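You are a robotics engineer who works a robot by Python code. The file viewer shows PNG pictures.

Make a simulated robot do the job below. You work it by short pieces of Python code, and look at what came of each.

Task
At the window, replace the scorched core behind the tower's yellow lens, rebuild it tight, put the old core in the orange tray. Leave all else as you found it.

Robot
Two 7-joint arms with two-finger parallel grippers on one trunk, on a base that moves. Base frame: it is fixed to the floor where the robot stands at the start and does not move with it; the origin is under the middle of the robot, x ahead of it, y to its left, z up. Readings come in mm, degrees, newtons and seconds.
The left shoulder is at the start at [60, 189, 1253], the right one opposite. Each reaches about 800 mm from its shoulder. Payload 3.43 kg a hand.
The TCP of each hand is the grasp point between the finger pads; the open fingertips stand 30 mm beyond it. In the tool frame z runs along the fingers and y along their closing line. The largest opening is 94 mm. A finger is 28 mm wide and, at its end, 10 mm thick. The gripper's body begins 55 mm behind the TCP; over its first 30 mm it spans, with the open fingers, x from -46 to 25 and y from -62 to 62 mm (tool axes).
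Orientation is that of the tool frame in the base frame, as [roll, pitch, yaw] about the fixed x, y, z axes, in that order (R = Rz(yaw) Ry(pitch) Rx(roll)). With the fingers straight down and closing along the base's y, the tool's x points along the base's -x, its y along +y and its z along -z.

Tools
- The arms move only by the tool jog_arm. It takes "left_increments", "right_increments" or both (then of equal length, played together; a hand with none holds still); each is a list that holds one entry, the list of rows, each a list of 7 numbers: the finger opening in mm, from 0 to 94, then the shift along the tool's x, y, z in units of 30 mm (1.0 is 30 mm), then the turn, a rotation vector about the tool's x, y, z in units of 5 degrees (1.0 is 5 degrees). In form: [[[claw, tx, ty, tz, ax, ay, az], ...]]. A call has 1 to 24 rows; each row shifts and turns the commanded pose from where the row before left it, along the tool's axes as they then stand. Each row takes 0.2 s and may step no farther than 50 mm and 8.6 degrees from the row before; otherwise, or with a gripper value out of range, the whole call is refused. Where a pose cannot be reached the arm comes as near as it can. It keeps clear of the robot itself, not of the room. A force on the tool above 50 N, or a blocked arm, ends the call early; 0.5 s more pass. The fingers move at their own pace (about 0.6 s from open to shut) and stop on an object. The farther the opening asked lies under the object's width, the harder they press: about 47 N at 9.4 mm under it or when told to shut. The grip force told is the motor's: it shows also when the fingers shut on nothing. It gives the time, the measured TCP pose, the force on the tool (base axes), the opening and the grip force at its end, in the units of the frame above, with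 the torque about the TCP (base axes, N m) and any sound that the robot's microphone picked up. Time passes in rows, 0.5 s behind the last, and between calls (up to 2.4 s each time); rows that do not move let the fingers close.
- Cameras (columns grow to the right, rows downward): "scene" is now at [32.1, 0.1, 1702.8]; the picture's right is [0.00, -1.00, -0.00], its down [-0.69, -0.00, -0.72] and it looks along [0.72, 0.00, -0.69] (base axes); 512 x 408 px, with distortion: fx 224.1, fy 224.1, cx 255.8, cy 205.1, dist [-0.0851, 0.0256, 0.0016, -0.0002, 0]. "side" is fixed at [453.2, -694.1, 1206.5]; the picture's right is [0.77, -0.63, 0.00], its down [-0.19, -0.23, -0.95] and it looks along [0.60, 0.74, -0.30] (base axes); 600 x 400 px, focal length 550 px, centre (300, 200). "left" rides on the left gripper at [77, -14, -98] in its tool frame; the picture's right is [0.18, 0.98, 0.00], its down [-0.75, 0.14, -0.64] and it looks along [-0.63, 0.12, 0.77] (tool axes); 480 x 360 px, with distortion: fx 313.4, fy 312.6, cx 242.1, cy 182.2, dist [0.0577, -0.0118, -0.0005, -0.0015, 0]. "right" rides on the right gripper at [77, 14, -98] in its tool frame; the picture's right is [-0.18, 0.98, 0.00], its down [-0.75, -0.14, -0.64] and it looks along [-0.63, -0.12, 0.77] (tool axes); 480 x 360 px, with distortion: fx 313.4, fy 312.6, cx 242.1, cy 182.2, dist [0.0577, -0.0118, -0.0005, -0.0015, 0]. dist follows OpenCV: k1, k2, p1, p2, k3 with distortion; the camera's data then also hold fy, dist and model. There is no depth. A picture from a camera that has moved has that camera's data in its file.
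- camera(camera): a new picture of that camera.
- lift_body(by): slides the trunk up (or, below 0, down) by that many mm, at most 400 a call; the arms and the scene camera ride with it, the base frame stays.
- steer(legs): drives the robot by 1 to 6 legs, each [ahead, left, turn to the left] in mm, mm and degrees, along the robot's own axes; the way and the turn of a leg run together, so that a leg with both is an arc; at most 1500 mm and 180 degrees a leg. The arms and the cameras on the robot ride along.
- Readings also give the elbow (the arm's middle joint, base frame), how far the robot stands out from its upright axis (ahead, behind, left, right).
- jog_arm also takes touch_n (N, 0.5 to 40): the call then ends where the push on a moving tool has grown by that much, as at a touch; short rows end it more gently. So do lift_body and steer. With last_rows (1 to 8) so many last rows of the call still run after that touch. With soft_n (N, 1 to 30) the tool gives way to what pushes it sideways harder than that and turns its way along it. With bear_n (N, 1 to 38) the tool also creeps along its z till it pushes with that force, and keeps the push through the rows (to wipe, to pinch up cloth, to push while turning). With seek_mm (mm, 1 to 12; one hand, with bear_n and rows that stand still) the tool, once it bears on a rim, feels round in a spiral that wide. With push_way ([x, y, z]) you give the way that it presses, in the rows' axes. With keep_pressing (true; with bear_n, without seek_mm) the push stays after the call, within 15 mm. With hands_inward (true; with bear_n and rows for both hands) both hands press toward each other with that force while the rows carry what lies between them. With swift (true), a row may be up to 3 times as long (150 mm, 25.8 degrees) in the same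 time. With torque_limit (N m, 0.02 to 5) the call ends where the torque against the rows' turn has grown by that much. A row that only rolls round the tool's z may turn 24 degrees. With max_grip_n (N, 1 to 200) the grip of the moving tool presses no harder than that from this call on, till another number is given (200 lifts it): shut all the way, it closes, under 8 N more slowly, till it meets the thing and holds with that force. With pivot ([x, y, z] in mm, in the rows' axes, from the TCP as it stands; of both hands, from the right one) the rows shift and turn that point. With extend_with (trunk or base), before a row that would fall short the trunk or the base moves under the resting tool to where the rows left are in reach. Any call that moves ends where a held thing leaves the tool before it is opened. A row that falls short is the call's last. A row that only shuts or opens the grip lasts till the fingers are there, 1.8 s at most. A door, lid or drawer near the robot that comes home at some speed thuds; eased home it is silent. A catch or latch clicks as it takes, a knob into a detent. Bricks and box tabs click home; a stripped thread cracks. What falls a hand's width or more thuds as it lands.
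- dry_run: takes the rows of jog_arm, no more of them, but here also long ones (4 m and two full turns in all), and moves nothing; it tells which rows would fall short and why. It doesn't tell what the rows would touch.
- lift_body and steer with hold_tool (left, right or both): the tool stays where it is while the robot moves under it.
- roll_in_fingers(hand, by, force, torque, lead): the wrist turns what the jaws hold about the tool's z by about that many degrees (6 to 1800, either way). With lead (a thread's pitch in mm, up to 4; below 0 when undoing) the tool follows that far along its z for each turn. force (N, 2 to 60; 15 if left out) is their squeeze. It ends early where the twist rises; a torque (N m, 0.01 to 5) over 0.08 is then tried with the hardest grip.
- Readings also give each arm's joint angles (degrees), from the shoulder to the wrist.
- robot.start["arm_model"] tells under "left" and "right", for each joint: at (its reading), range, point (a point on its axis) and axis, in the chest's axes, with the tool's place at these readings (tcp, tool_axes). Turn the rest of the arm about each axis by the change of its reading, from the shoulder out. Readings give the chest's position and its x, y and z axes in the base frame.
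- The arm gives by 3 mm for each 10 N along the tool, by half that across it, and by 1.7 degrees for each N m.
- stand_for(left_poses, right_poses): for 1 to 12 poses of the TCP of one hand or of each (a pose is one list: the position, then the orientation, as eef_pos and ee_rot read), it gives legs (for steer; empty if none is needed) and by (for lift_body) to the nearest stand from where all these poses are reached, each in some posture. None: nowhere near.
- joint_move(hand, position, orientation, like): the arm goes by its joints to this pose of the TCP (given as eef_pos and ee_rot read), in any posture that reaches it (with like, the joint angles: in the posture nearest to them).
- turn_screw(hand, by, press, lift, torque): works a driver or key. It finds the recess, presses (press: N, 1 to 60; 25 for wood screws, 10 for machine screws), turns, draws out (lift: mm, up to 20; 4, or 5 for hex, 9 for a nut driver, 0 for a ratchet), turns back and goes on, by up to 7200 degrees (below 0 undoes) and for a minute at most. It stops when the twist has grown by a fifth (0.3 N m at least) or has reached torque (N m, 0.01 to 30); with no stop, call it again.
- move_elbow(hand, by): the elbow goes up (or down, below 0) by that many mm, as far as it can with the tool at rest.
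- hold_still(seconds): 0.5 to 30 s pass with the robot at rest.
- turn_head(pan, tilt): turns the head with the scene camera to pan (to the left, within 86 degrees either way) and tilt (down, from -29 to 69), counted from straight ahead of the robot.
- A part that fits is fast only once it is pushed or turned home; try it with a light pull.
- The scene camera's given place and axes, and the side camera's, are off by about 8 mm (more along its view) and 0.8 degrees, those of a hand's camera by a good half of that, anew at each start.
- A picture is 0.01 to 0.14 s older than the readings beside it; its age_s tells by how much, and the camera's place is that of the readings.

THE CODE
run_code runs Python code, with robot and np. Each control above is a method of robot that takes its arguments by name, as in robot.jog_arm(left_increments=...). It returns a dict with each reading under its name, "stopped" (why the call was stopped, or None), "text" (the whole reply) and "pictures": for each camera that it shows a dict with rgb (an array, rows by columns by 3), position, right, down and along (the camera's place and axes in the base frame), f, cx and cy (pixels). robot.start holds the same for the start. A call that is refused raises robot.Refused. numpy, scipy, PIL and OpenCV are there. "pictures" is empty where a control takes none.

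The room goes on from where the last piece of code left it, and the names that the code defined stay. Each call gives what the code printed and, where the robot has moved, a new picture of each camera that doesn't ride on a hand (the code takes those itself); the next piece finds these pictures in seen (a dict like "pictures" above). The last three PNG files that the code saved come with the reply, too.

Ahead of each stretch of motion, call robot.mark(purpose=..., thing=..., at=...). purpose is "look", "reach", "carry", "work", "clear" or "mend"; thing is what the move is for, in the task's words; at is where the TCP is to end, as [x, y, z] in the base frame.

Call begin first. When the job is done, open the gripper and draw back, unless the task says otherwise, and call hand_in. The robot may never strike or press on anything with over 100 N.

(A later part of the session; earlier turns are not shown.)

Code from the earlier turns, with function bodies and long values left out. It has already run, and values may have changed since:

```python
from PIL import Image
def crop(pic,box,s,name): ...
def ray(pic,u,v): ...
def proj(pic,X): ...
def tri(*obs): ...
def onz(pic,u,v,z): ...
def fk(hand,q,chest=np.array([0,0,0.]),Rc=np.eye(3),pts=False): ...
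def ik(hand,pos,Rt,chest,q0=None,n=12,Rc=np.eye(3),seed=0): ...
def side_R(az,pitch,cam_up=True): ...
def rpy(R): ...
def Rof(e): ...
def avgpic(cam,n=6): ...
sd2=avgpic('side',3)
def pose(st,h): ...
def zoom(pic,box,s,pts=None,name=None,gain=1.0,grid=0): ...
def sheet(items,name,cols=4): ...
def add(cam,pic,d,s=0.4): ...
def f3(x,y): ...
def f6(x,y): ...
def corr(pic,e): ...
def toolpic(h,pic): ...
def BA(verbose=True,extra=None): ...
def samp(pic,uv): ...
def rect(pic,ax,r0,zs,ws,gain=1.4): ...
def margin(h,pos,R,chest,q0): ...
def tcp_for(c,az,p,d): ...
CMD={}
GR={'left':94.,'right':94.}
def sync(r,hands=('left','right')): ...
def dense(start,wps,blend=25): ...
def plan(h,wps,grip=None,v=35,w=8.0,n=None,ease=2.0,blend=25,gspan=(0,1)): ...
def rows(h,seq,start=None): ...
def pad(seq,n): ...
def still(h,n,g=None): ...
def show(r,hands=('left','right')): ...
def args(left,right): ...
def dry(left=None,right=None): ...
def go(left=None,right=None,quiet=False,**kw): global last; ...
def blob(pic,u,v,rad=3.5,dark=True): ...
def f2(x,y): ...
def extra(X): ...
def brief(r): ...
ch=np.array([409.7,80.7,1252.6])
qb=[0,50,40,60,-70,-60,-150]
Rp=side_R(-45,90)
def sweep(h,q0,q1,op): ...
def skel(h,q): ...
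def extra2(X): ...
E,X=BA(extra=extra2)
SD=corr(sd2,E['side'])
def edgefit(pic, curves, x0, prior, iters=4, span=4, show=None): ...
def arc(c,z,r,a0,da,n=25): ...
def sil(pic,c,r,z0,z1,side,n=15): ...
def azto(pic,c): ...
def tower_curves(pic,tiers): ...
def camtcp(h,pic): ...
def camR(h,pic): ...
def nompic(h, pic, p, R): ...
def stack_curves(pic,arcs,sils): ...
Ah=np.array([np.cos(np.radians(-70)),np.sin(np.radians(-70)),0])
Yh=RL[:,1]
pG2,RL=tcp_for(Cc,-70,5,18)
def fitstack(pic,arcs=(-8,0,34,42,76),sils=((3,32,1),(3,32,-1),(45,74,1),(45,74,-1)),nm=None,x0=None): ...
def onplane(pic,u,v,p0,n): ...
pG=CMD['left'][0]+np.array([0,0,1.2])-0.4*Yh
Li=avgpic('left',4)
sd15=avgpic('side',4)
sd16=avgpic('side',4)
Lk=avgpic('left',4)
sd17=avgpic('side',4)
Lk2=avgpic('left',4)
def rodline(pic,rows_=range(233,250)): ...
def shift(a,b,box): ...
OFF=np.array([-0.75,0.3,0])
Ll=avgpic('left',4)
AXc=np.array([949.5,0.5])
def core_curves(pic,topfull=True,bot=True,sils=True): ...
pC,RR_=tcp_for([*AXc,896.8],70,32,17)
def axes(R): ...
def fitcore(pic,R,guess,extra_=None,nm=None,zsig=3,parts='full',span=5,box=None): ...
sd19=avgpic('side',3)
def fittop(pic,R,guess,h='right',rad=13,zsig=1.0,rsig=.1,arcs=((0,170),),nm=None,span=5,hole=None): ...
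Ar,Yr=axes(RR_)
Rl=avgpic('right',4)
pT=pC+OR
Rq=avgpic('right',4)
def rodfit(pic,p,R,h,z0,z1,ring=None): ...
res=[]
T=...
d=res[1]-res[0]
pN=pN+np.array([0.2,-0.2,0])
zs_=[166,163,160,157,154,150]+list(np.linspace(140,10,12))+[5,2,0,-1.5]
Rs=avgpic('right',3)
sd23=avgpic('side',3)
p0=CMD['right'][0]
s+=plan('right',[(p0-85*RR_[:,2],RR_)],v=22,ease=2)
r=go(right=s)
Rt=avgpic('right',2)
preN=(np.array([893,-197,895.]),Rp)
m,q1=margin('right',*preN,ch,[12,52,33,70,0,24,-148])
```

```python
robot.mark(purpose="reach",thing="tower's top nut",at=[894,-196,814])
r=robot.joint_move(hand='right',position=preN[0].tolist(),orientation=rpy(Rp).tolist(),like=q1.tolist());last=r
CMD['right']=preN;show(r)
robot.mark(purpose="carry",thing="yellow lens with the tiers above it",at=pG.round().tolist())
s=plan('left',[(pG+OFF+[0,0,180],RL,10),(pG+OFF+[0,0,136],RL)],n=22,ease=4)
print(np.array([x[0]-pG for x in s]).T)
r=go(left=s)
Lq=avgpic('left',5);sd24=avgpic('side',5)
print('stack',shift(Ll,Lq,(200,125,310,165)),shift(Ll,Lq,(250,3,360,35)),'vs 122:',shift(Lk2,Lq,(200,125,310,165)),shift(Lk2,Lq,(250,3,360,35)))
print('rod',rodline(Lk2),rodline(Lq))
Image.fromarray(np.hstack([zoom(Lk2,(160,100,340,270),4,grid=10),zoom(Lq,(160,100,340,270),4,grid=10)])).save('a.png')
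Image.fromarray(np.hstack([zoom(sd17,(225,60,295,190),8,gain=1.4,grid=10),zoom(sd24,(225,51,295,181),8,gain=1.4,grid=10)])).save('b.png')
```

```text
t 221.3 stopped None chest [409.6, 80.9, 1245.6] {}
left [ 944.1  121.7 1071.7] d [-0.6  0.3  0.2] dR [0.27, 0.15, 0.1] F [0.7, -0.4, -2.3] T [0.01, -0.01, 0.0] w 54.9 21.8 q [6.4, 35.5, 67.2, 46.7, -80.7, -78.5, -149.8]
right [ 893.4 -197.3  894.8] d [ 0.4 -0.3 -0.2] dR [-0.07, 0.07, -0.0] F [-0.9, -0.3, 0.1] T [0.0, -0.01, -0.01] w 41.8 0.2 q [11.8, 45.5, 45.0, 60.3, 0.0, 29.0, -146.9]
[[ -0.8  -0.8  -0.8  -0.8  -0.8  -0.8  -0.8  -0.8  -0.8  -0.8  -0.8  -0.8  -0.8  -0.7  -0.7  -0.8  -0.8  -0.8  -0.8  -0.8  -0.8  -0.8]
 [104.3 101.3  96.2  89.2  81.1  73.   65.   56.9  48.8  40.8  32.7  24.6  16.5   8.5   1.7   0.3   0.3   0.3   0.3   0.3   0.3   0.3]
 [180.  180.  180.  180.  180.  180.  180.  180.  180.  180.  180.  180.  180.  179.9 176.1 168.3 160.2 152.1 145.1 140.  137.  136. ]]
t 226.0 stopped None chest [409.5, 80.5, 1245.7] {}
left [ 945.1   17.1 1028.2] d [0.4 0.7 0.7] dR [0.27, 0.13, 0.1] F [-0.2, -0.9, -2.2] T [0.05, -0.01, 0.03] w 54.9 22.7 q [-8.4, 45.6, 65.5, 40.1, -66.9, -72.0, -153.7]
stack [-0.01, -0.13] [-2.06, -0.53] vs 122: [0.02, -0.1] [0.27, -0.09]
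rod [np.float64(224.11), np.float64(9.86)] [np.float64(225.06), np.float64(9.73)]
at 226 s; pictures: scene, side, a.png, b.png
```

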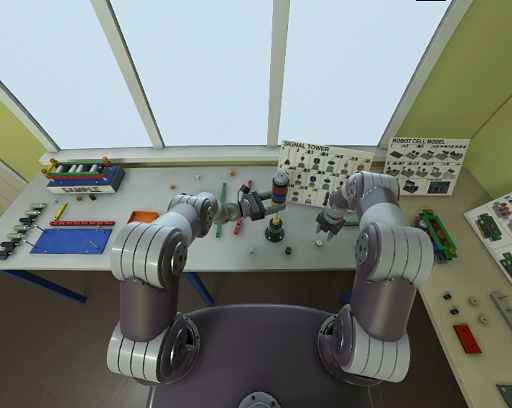

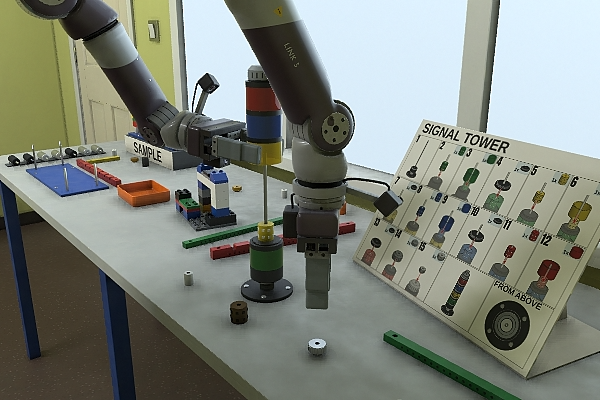

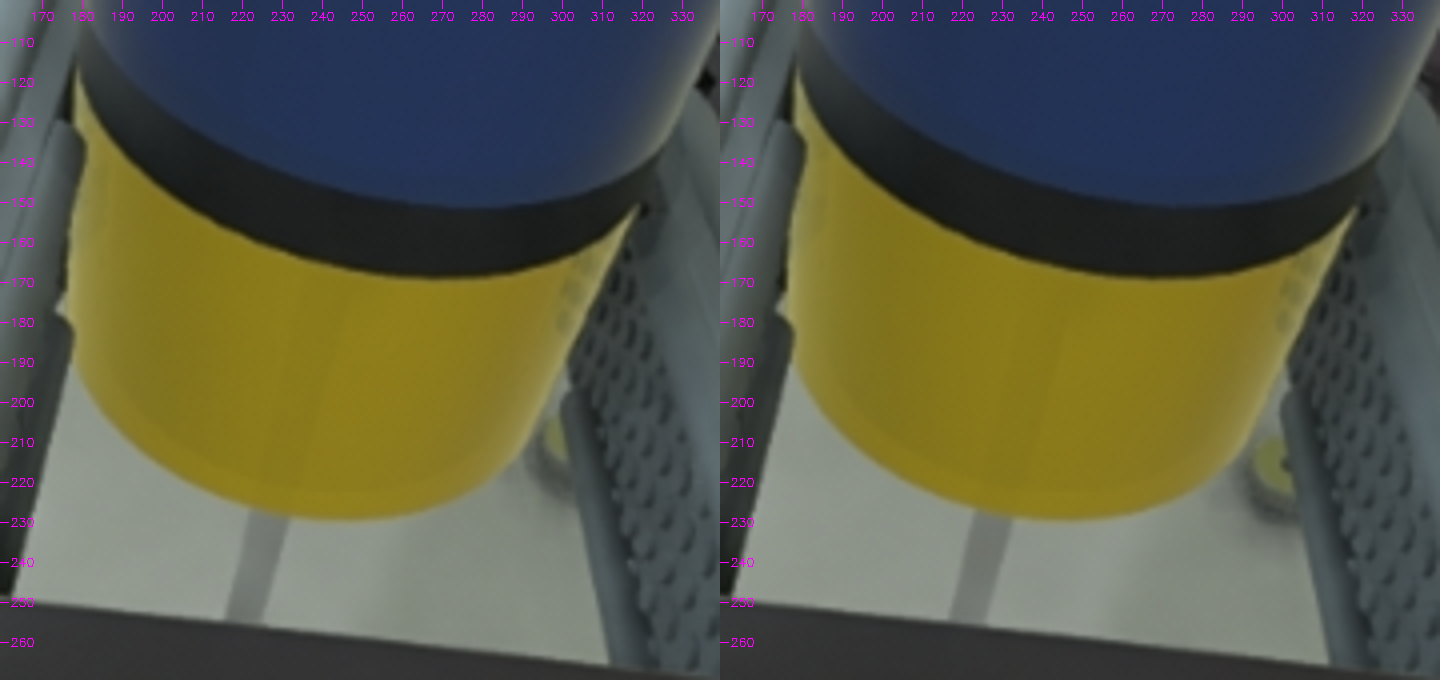

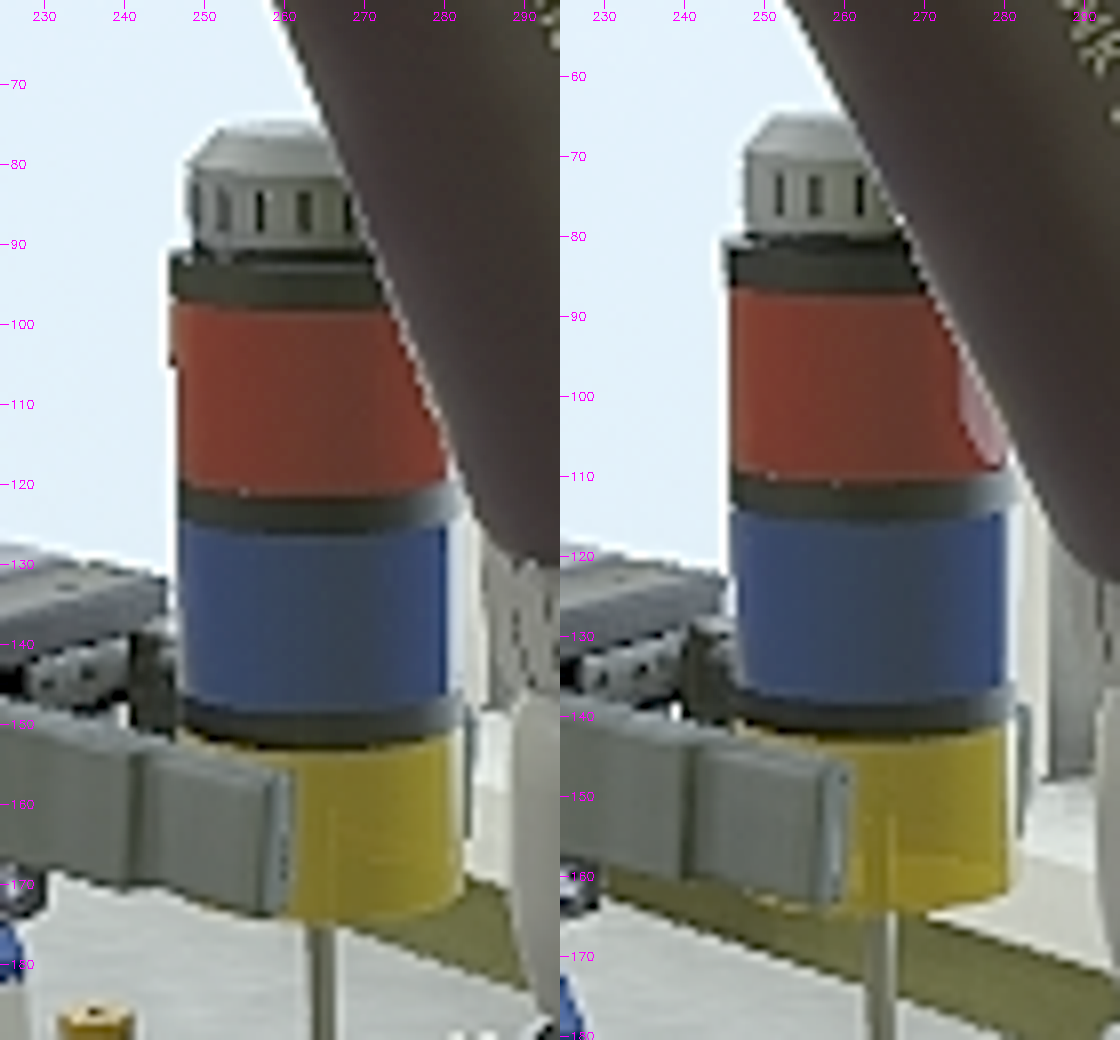

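```python
dvs=AXc-SD['position'][:2];dvs/=np.linalg.norm(dvs);rvs=np.array([dvs[1],-dvs[0]])
def sidestack(pic,lift,nm=None):
    q=corr(pic,E['side']);zb=871.2+lift
    def cv_(x):
        c=AXc+x[0]*rvs;a0=azto(q,c)
        return [sil(q,c,x[2],x[1]+44,x[1]+74,1,20),sil(q,c,x[2],x[1]+44,x[1]+74,-1,20),sil(q,c,x[2],x[1]+2,x[1]+10,1,6),arc(c,x[1]+42,x[2],a0,55),arc(c,x[1]+76,x[2],a0,55),arc(c,x[1]+34,x[2],a0+15,45)]
    x,rs,n,T=edgefit(q,cv_,[0,zb,27.5],[3,3,1],span=2.5)
    if nm: zoom(pic,(235,int(proj(q,[*AXc,zb+130])[0,1]),295,int(proj(q,[*AXc,zb-20])[0,1])),10,T,nm,gain=1.3)
    return np.round(x,2).tolist(),round(rs,2),n
for pic,l in ((sd15,0),(sd16,12),(sd17,122),(sd24,137)): print(l,sidestack(pic,l,'a.png' if l==137 else None))
A=dict(sd17);B=dict(sd24);B['rgb']=np.roll(sd24['rgb'],10,0)
print('finger',shift(A,B,(212,148,262,172)),'stack',shift(A,B,(243,100,268,150)))
for z in (1013,1029,1071,1087): print(z,proj(SD,[[925,-12,z],[*AXc,z+40]]))
def rodpos(pic):
    q=nompic('left',pic,np.zeros(3),RL)
    def cv_(x):
        c=(18.2*Ah+x[0]*Yh)[:2];return [sil(q,c,x[1],-98,-66,s_,20) for s_ in(1,-1)]
    x,rs,n,T=edgefit(q,cv_,[0,3],[3,1],span=3);return np.round(x,2).tolist(),round(rs,2),n,T[:,1].min().round(),T[:,1].max().round()
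print(rodpos(Lk),rodpos(Lk2),rodpos(Lq))
```

```text
0 ([0.64, 871.54, 27.68], np.float64(0.12), 114)
12 ([0.57, 883.08, 27.59], np.float64(0.14), 113)
122 ([-0.2, 990.67, 26.49], np.float64(0.08), 114)
137 ([-0.68, 1006.74, 26.72], np.float64(0.11), 120)
finger [-0.83, -0.09] stack [-0.83, 0.25]
1013 [[255.9 161. ]
 [263.8 132.3]]
1029 [[255.7 150.8]
 [263.6 122.1]]
1071 [[255.1 123.5]
 [263.1  94.8]]
1087 [[254.9 112.9]
 [262.9  84.2]]
([0.52, 2.75], np.float64(0.07), 26, np.float64(237.0), np.float64(258.0)) ([0.44, 2.75], np.float64(0.09), 25, np.float64(237.0), np.float64(258.0)) ([1.01, 2.7], np.float64(0.08), 26, np.float64(237.0), np.float64(258.0))
at 226 s; pictures: a.png
```

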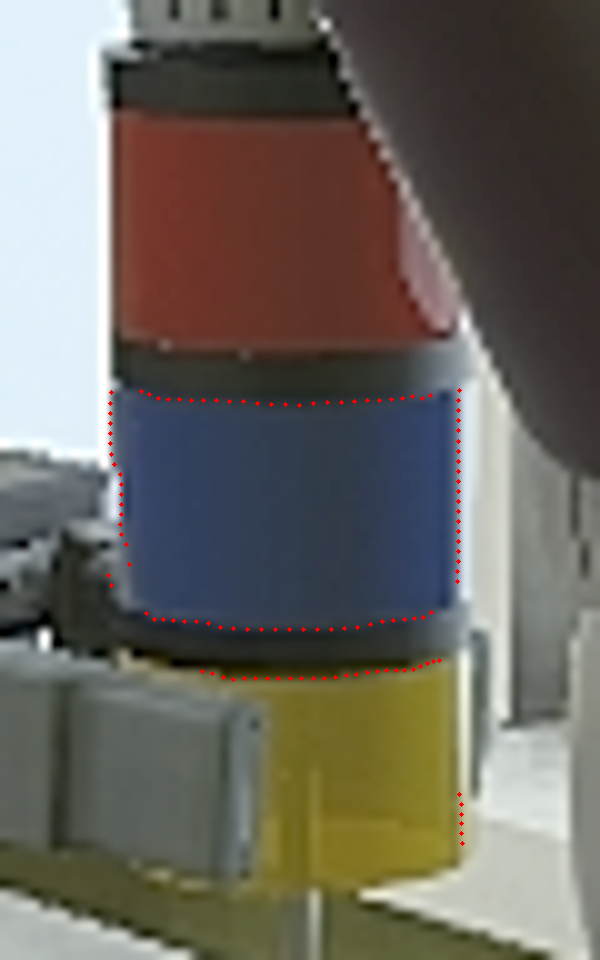

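```python
OFF2=OFF+np.array([-0.5,-1.1,0])
def check(lift,nm=None):
    global Lx,sdx
    Lx=avgpic('left',4);sdx=avgpic('side',4)
    n=int(round((lift-120)*0.645));B=dict(sdx);B['rgb']=np.roll(sdx['rgb'],n,0)
    print('side',sidestack(sdx,lift),'finger shift',shift(sd17,B,(212,148,262,172)),'n',n,'expected du',round(-0.0135*(lift-119),2))
    print('in hand: disc1',shift(Lk2,Lx,(200,125,310,165)),'disc2',shift(Lk2,Lx,(250,3,360,35)),'rod',rodpos(Lx)[0])
    Image.fromarray(np.hstack([zoom(sd17,(225,60,295,190),8,gain=1.4,grid=10),zoom(sdx,(225,60-n,295,190-n),8,gain=1.4,grid=10)])).save('b.png')
r=go(left=plan('left',[(pG+OFF2+[0,0,132],RL)],n=4,ease=1))
check(131)
```

```text
t 227.1 stopped None chest [409.5, 80.5, 1245.7] {}
left [ 943.8   15.3 1023.5] d [-0.4 -0.  -0. ] dR [0.26, 0.16, 0.0] F [-0.3, 0.3, -2.2] T [-0.02, 0.0, -0.01] w 54.9 22.8 q [-8.5, 46.4, 65.5, 39.8, -66.6, -72.1, -154.1]
side ([-0.88, 1002.22, 26.79], np.float64(0.14), 121) finger shift [-0.98, -0.05] n 7 expected du -0.16
in hand: disc1 [-0.18, -0.17] disc2 [0.48, -0.06] rod [-0.64, 2.72]
at 227 s; pictures: scene, side, b.png
```

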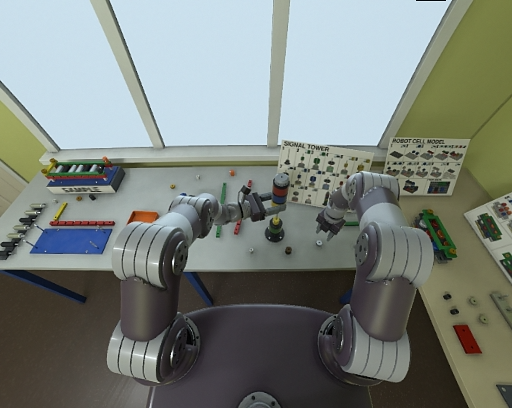

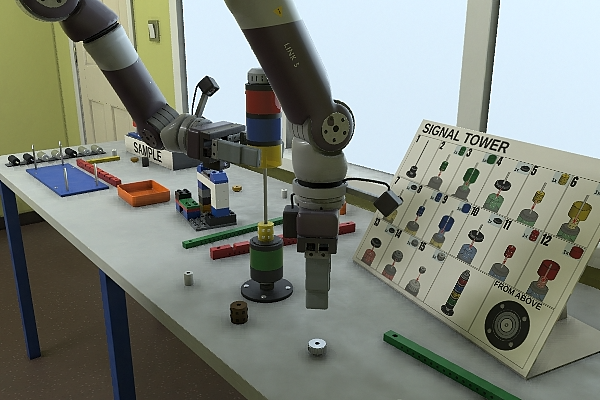

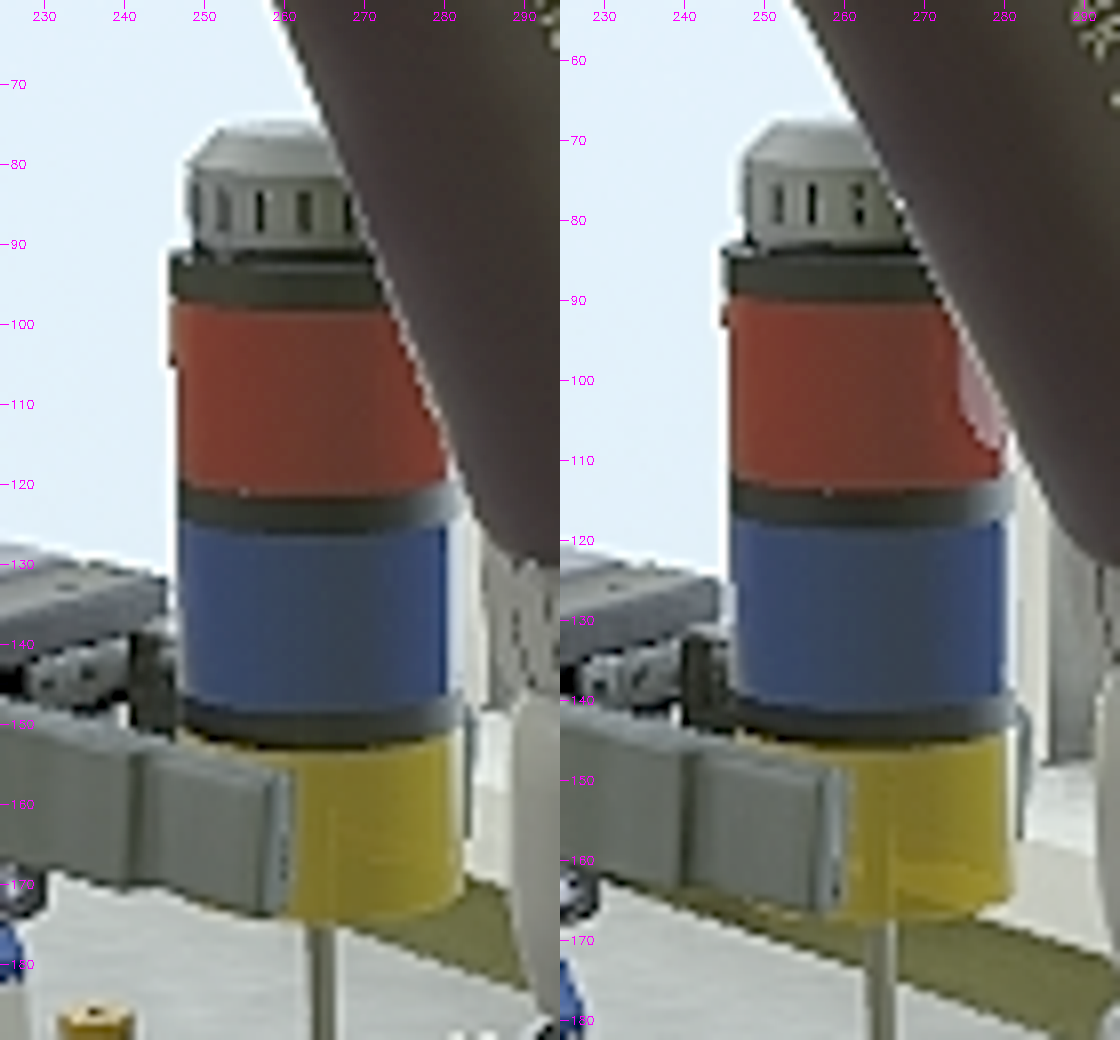

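```python
OFF3=OFF2+np.array([0.55,0.1,0])
s=[(pG+OFF3+[0,0,z],RL,45) for z in (131.3,130.3,129.3,128.3,127.2,126,124.8,123.8,123.8,123.8)]
r=go(left=s)
check(123)
```

```text
t 229.2 stopped None chest [409.6, 80.4, 1245.7] {'left_mean force': [0.03, -0.52, -1.72], 'right_mean force': [-0.52, 0.05, 0.09]}
left [ 944.8   16.5 1013.8] d [ 0.   1.1 -1.5] dR [0.26, 0.15, 0.0] F [0.3, -0.8, -2.0] T [0.02, 0.01, 0.0] w 54.9 23.0 q [-8.4, 48.4, 64.9, 38.7, -66.6, -72.2, -154.3]
side ([-0.5, 993.82, 26.57], np.float64(0.12), 120) finger shift [-0.46, 0.06] n 2 expected du -0.05
in hand: disc1 [-0.04, -0.11] disc2 [0.31, -0.11] rod [0.2, 2.73]
at 229 s; pictures: scene, side, b.png
```

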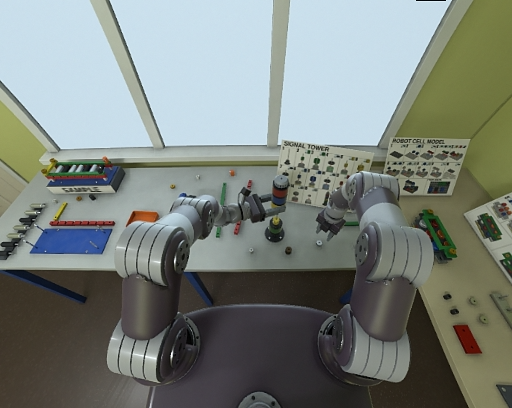

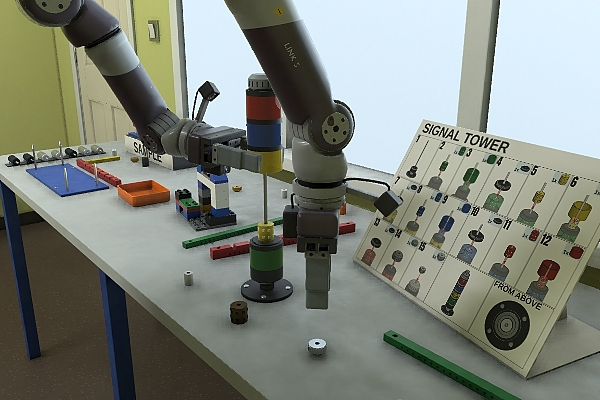

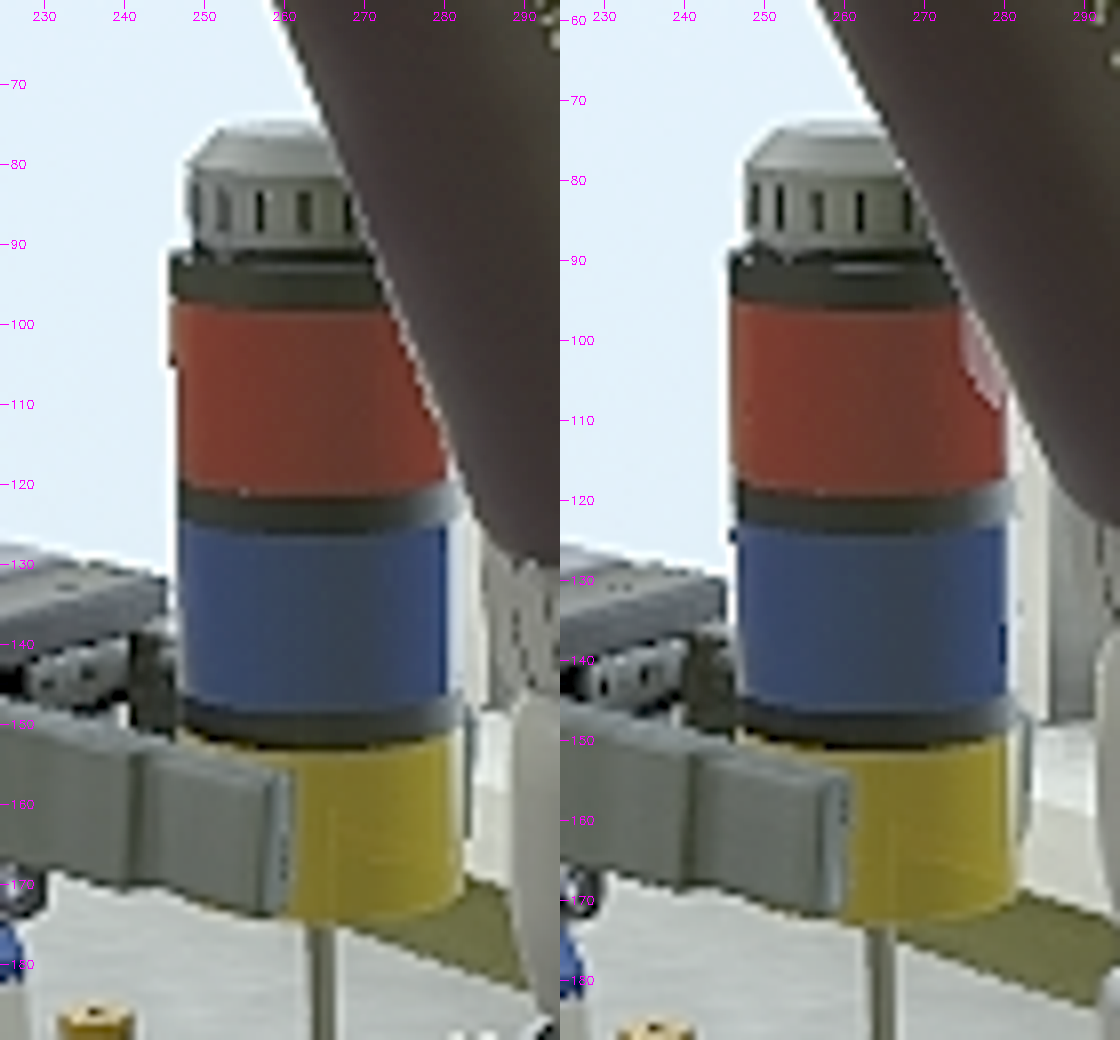

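```python
def heights(pic,lift):
    q=corr(pic,E['side']);zb=871.2+lift;c=AXc;a0=azto(q,c);o=[]
    for z,r_,da,w in ((42,27.6,0,45),(84,27.6,-15,30),(118,27.6,-28,25)):
        x,rs,n,T=edgefit(q,lambda x:[arc(c,x[0],r_,a0+da,w,20)],[zb+z],[5],span=2.2);o.append(x[0]-z-871.2)
    # cap: upper silhouette, left part
    x,rs,n,T=edgefit(q,lambda x:[arc(c,x[0],16,a0+180+25,25,15)],[zb+150],[5],span=3);o.append(x[0]-150-871.2)
    return np.array(o)
print(heights(sd17,119.3),heights(sdx,122.5),heights(sd16,11.5),heights(sd15,0))
def step(z,off,v=3.2):
    global r
    s=plan('left',[(pG+off+[0,0,z],RL)],v=v,ease=1.5);s=s+[s[-1]]*0
    r=go(left=s,quiet=True);check(z-1.2)
    h=heights(sdx,z-1.2);print(z,'F',r['left_contact_force'],'stopped',r['stopped'],'tiers',h)
    return (h[1:3]-h[0]).max()<1.2 and not r['stopped']
if step(110,OFF3,2.2): ok=step(81,OFF3+[0.1,0.1,0])
```

```text
[119.7 119.3 119.5 116.7] [122.8 122.4 122.6 119.4] [11.7 11.4 11.8 10.9] [ 0.1 -0.2  0.  -0.4]
side ([-0.53, 981.31, 26.5], np.float64(0.11), 114) finger shift [-0.19, -1.15] n -7 expected du 0.14
in hand: disc1 [0.02, -0.05] disc2 [-0.2, -0.03] rod [0.41, 2.72]
110 F [0.8, 0.0, -1.5] stopped None tiers [110.3 110.1 110.3 108.8]
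side ([-0.08, 950.58, 26.46], np.float64(0.19), 113) finger shift [0.5, -1.29] n -26 expected du 0.53
in hand: disc1 [-0.03, -0.0] disc2 [0.75, 0.23] rod [0.31, 3.18]
81 F [-0.1, 0.2, -1.4] stopped None tiers [79.6 79.4 79.5 78.6]
at 233 s; pictures: scene, side, b.png
```

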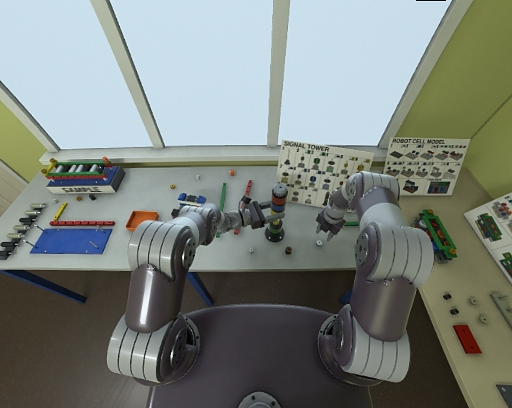

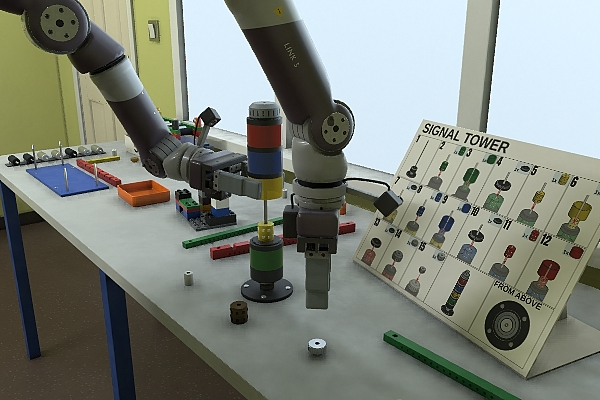

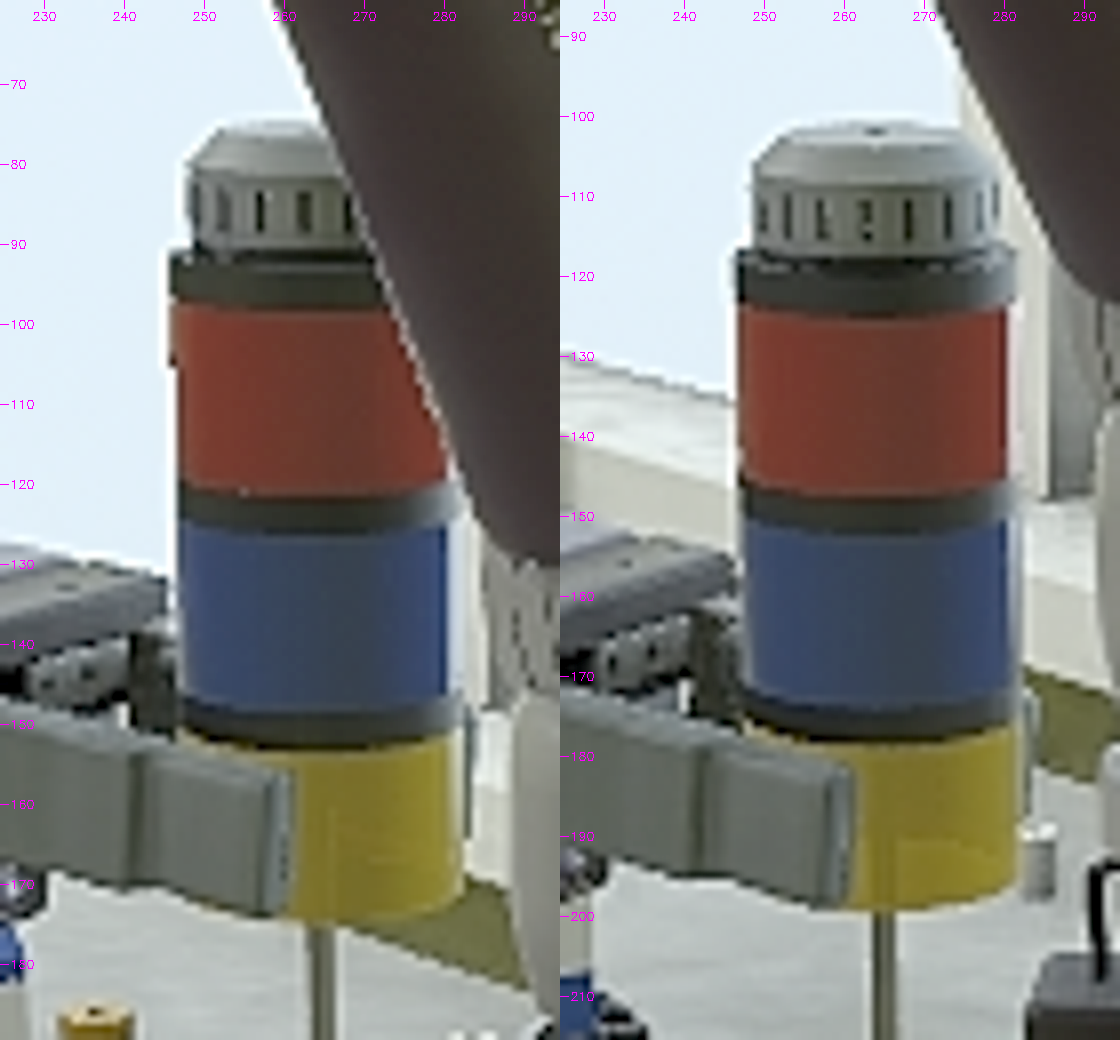

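```python
ok=step(67,OFF3+[0.15,0.15,0],2.4)
if ok: ok=step(39,OFF3+[0.25,0.25,0])
if ok: ok=step(27,OFF3+[0.3,0.3,0],2.4)
```

```text
side ([1.41, 937.02, 27.08], np.float64(0.19), 119) finger shift [0.97, -1.86] n -35 expected du 0.72
in hand: disc1 [-0.03, -0.0] disc2 [0.77, 0.49] rod [-0.48, 3.07]
67 F [0.2, -0.1, -2.1] stopped None tiers [65.9 65.6 65.8 65.1]
side ([-0.11, 908.71, 27.66], np.float64(0.17), 120) finger shift [1.67, -2.35] n -53 expected du 1.1
in hand: disc1 [0.01, 0.0] disc2 [0.94, 0.3] rod [-0.33, 3.32]
39 F [-0.1, -1.2, -2.1] stopped None tiers [37.4 37.  37.5 36.6]
side ([0.98, 896.94, 27.24], np.float64(0.16), 121) finger shift [1.97, -3.7] n -61 expected du 1.26
in hand: disc1 [-0.05, 0.04] disc2 [0.58, 0.26] rod [1.46, 2.84]
27 F [-1.2, 0.7, -1.9] stopped None tiers [25.8 25.6 25.7 24.8]
at 239 s; pictures: scene, side, b.png
```

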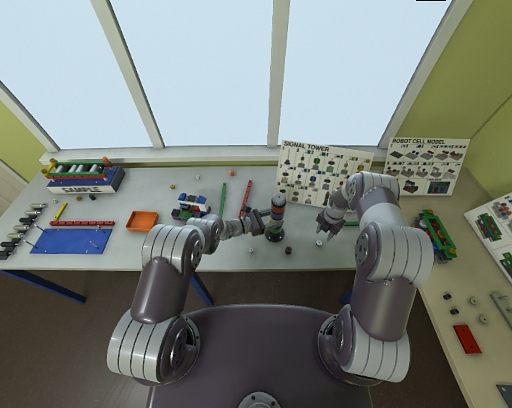

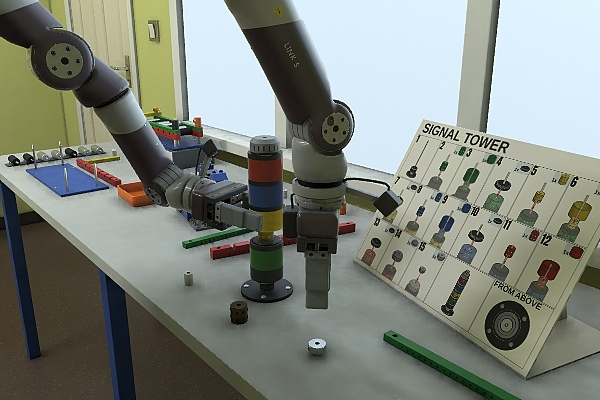

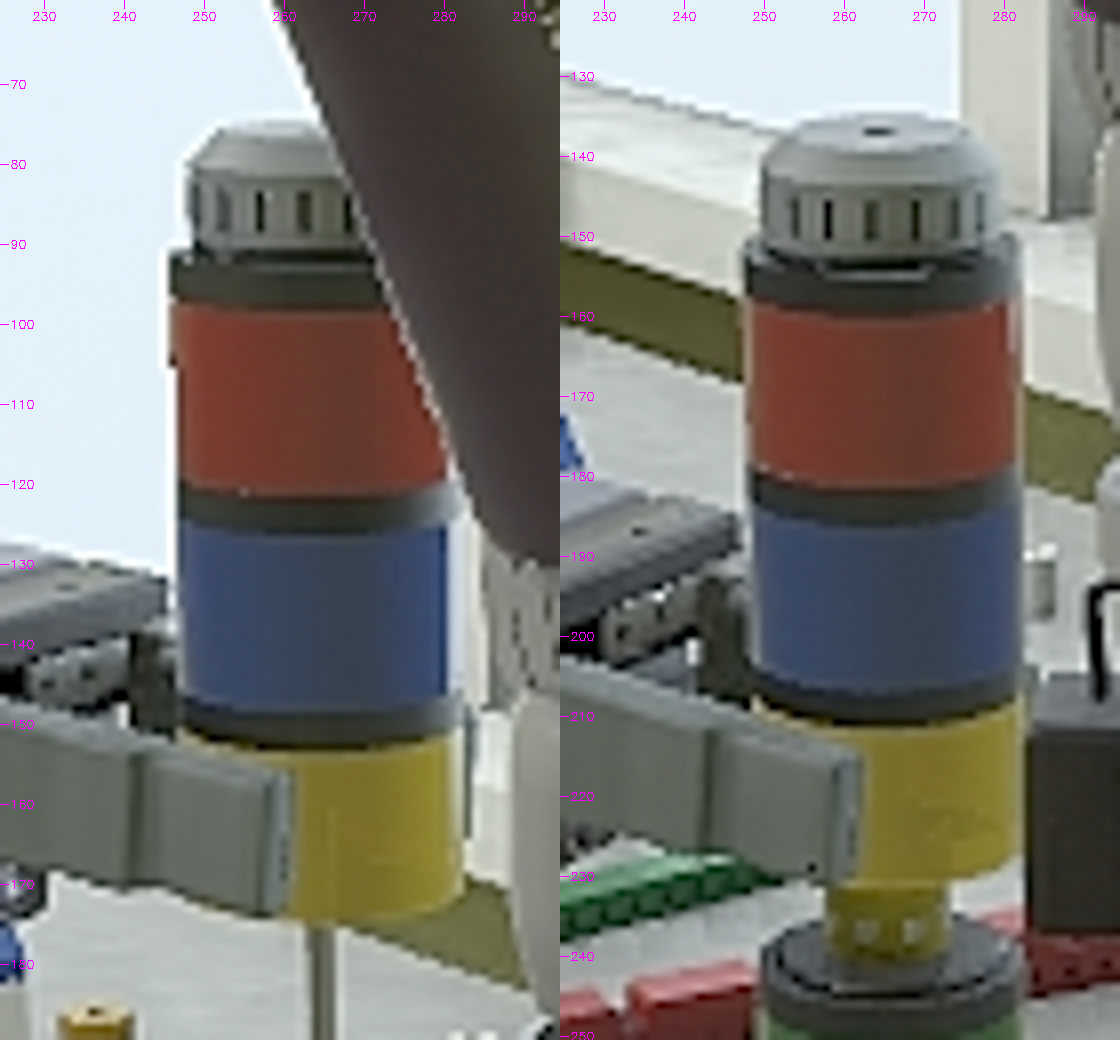

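```python
off=OFF3+[0.15,0.45,0]
s=[(pG+off+[0,0,z],RL,45) for z in (24,19,14,9,6,4,2.5,1,0,-1,-1.6,-1.6,-1.6)]
r=go(left=s,touch_n=5)
Lr=avgpic('left',4);sd25=avgpic('side',4)
print(heights(sd25,0),heights(sd15,0),heights(sd2,0),sidestack(sd25,0),sidestack(sd15,0))
print('finger',shift(sd15,sd25,(215,215,263,247)))
Image.fromarray(np.hstack([zoom(Li,(160,100,340,270),4,grid=10),zoom(Lr,(160,100,340,270),4,grid=10)])).save('a.png')
Image.fromarray(np.hstack([zoom(sd15,(225,135,295,275),8,gain=1.4,grid=10),zoom(sd25,(225,135,295,275),8,gain=1.4,grid=10)])).save('b.png')
```

```text
t 241.9 stopped stopped in row 11 (left hand): the force on the tool changed by as much as was asked; the commanded pose now lies on the row's line, as far along as the tool got chest [409.2, 80.4, 1245.6] {}
left [944.4  16.2 891.5] d [-0.5  0.3  1.6] dR [0.18, 0.08, 0.1] F [0.3, -1.1, 1.6] T [-0.05, 0.0, 0.0] w 54.9 23.0 q [-8.5, 82.8, 48.2, 21.6, -66.3, -72.6, -155.1]
STOPPED stopped in row 11 (left hand): the force on the tool changed by as much as was asked; the commanded pose now lies on the row's line, as far along as the tool got
[ 0.1 -0.3  0.  -0.4] [ 0.1 -0.2  0.  -0.4] [-0.2 -0.5 -0.5 -3.6] ([0.49, 871.57, 27.82], np.float64(0.15), 118) ([0.64, 871.54, 27.68], np.float64(0.12), 114)
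finger [0.06, -0.01]
at 242 s; pictures: scene, side, a.png, b.png
```

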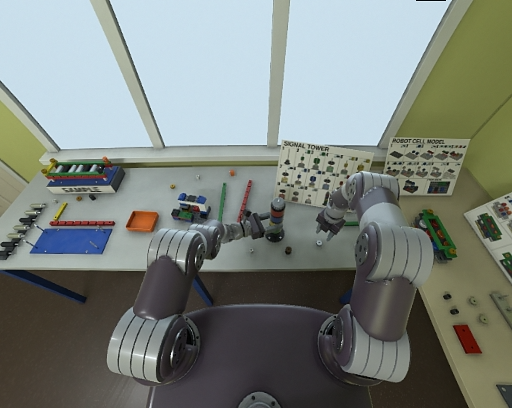

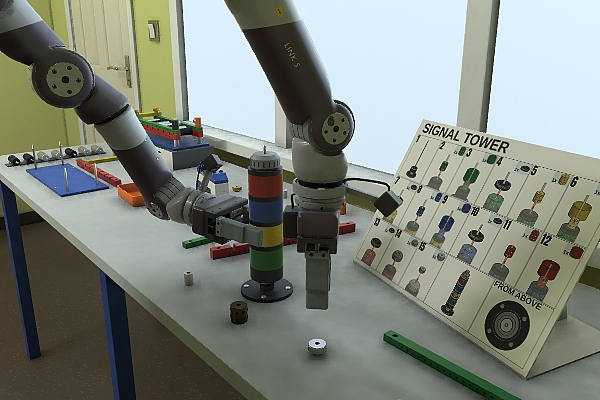

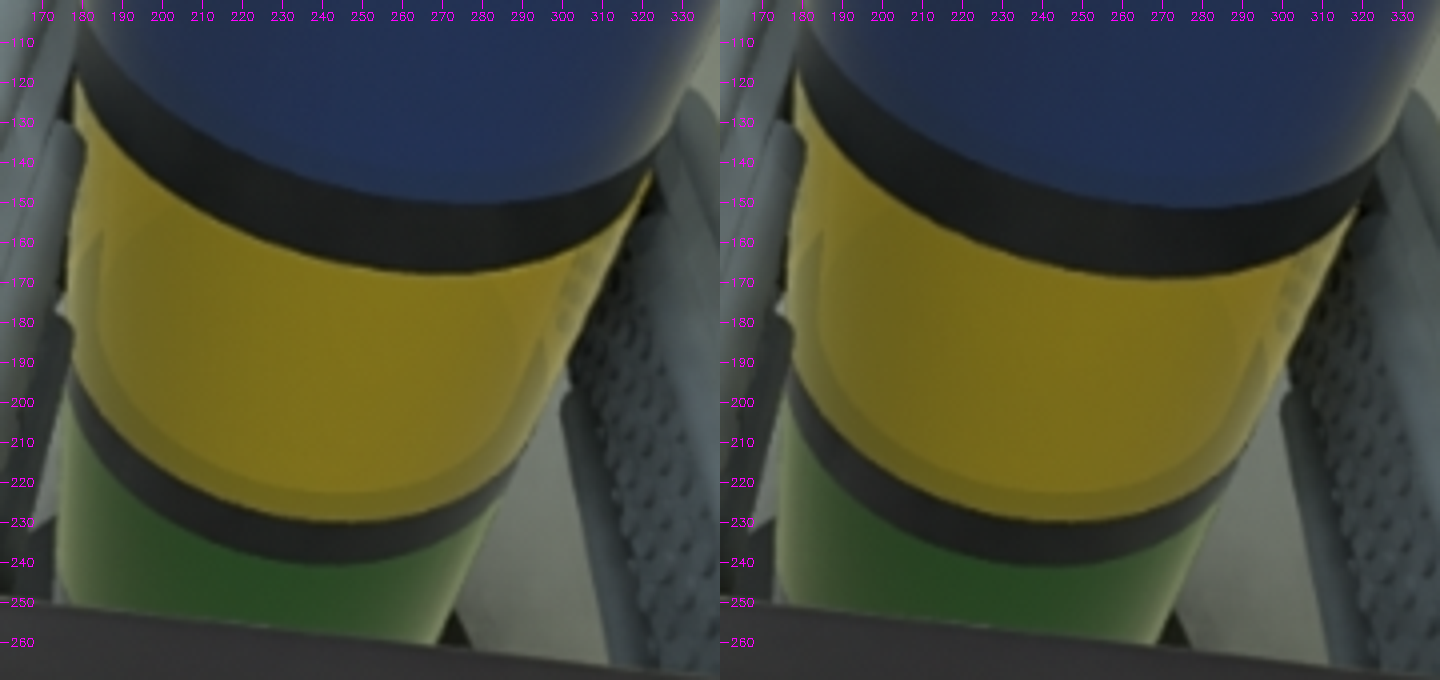

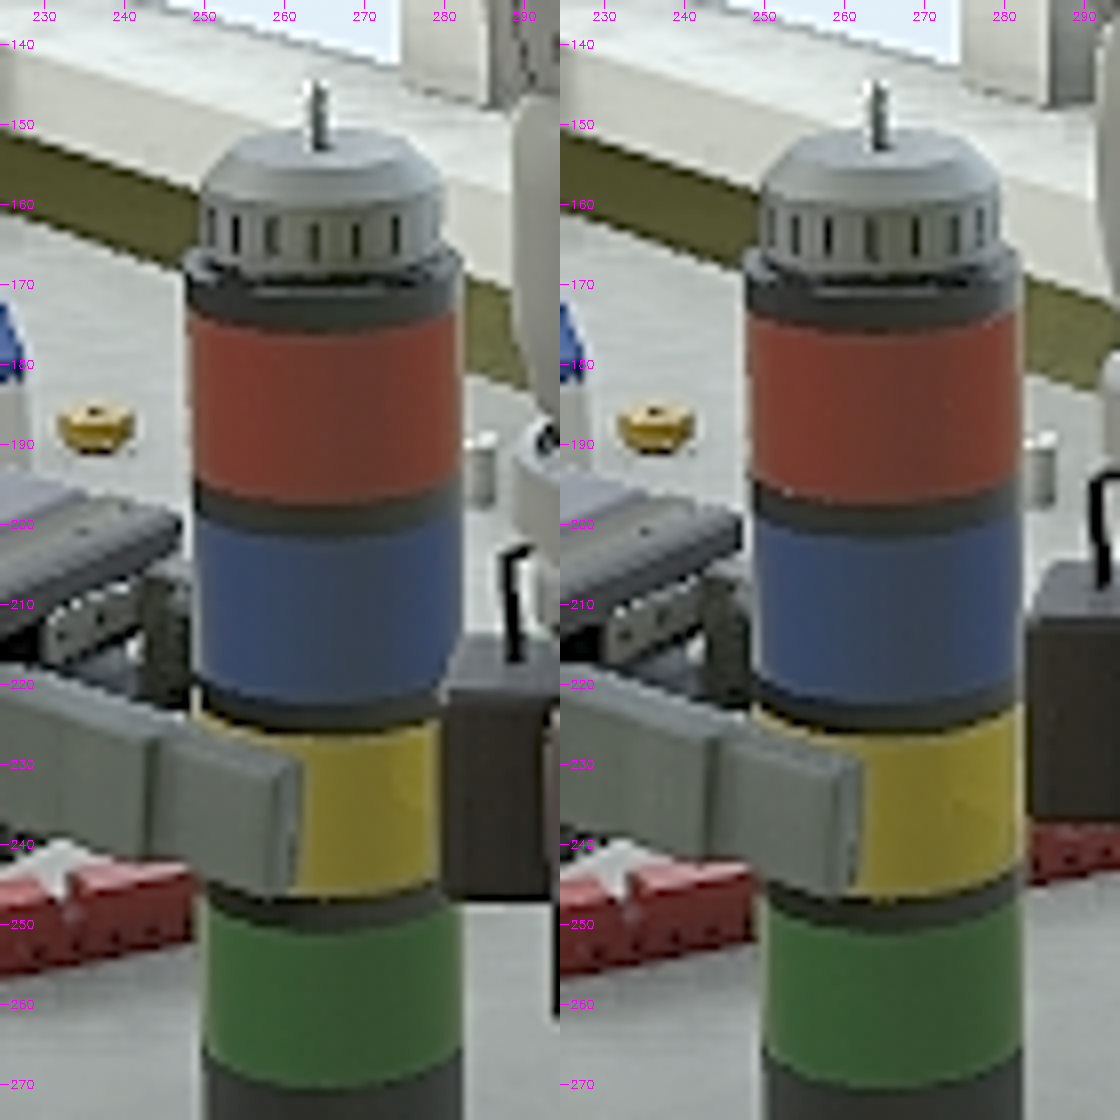

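```python
sc5=avgpic('scene',4);S5=corr(sc5,E['scene'])
zoom(sc5,(115,200,175,245),18,None,'a.png',grid=5)
zoom(sd2,(105,170,180,215),15,None,'b.png',grid=5)
ch=np.array([409.5,80.5,1246])
for p_ in (45,55):
    for az in (-50,-60,-70,-80): print('old',p_,az,*margin('left',*tcp_for([858,-53,803],az,p_,17),ch,qb))
    for dy,cz in ((0,1246),(0,1100),(200,1246),(250,1246)):
        print('tray',p_,dy,cz,[(az,margin('left',*tcp_for([1010,635,806],az,p_,17),np.array([409.5,80.5+dy,cz]),qb)[0]) for az in (-50,-35,-20,-5)])
```

```text
old 45 -50 9 [ -35.    56.3   83.2   16.   -29.3  -22.  -163.2]
old 45 -60 15 [ -30.9   58.5   73.2   26.7  -47.7  -27.7 -157.2]
old 45 -70 19 [ -27.5   62.5   62.5   34.3  -63.6  -32.3 -153.3]
old 45 -80 19 [ -24.8   65.6   65.6   20.7  -87.9  -35.5 -138. ]
tray 45 0 1246 [(-50, -99), (-35, -99), (-20, -99), (-5, -99)]
tray 45 0 1100 [(-50, -99), (-35, -99), (-20, 15), (-5, 15)]
tray 45 200 1246 [(-50, -99), (-35, 15), (-20, 27), (-5, 15)]
tray 45 250 1246 [(-50, 15), (-35, 15), (-20, 29), (-5, 15)]
old 55 -50 15 [ -36.1   55.6   67.5   34.2  -35.1  -13.9 -157.1]
old 55 -60 22 [ -33.    58.7   58.7   41.7  -54.5  -18.7 -149.6]
old 55 -70 33 [ -30.3   60.1   60.1   35.4  -80.6  -21.8 -134.3]
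old 55 -80 23 [ -28.2   62.5   62.5   24.9 -103.3  -27.6 -121.2]
tray 55 0 1246 [(-50, -99), (-35, -99), (-20, -99), (-5, -99)]
tray 55 0 1100 [(-50, -99), (-35, -99), (-20, -99), (-5, 15)]
tray 55 200 1246 [(-50, 15), (-35, 15), (-20, 16), (-5, 27)]
tray 55 250 1246 [(-50, 15), (-35, 15), (-20, 15), (-5, 15)]
at 242 s; pictures: a.png, b.png
```

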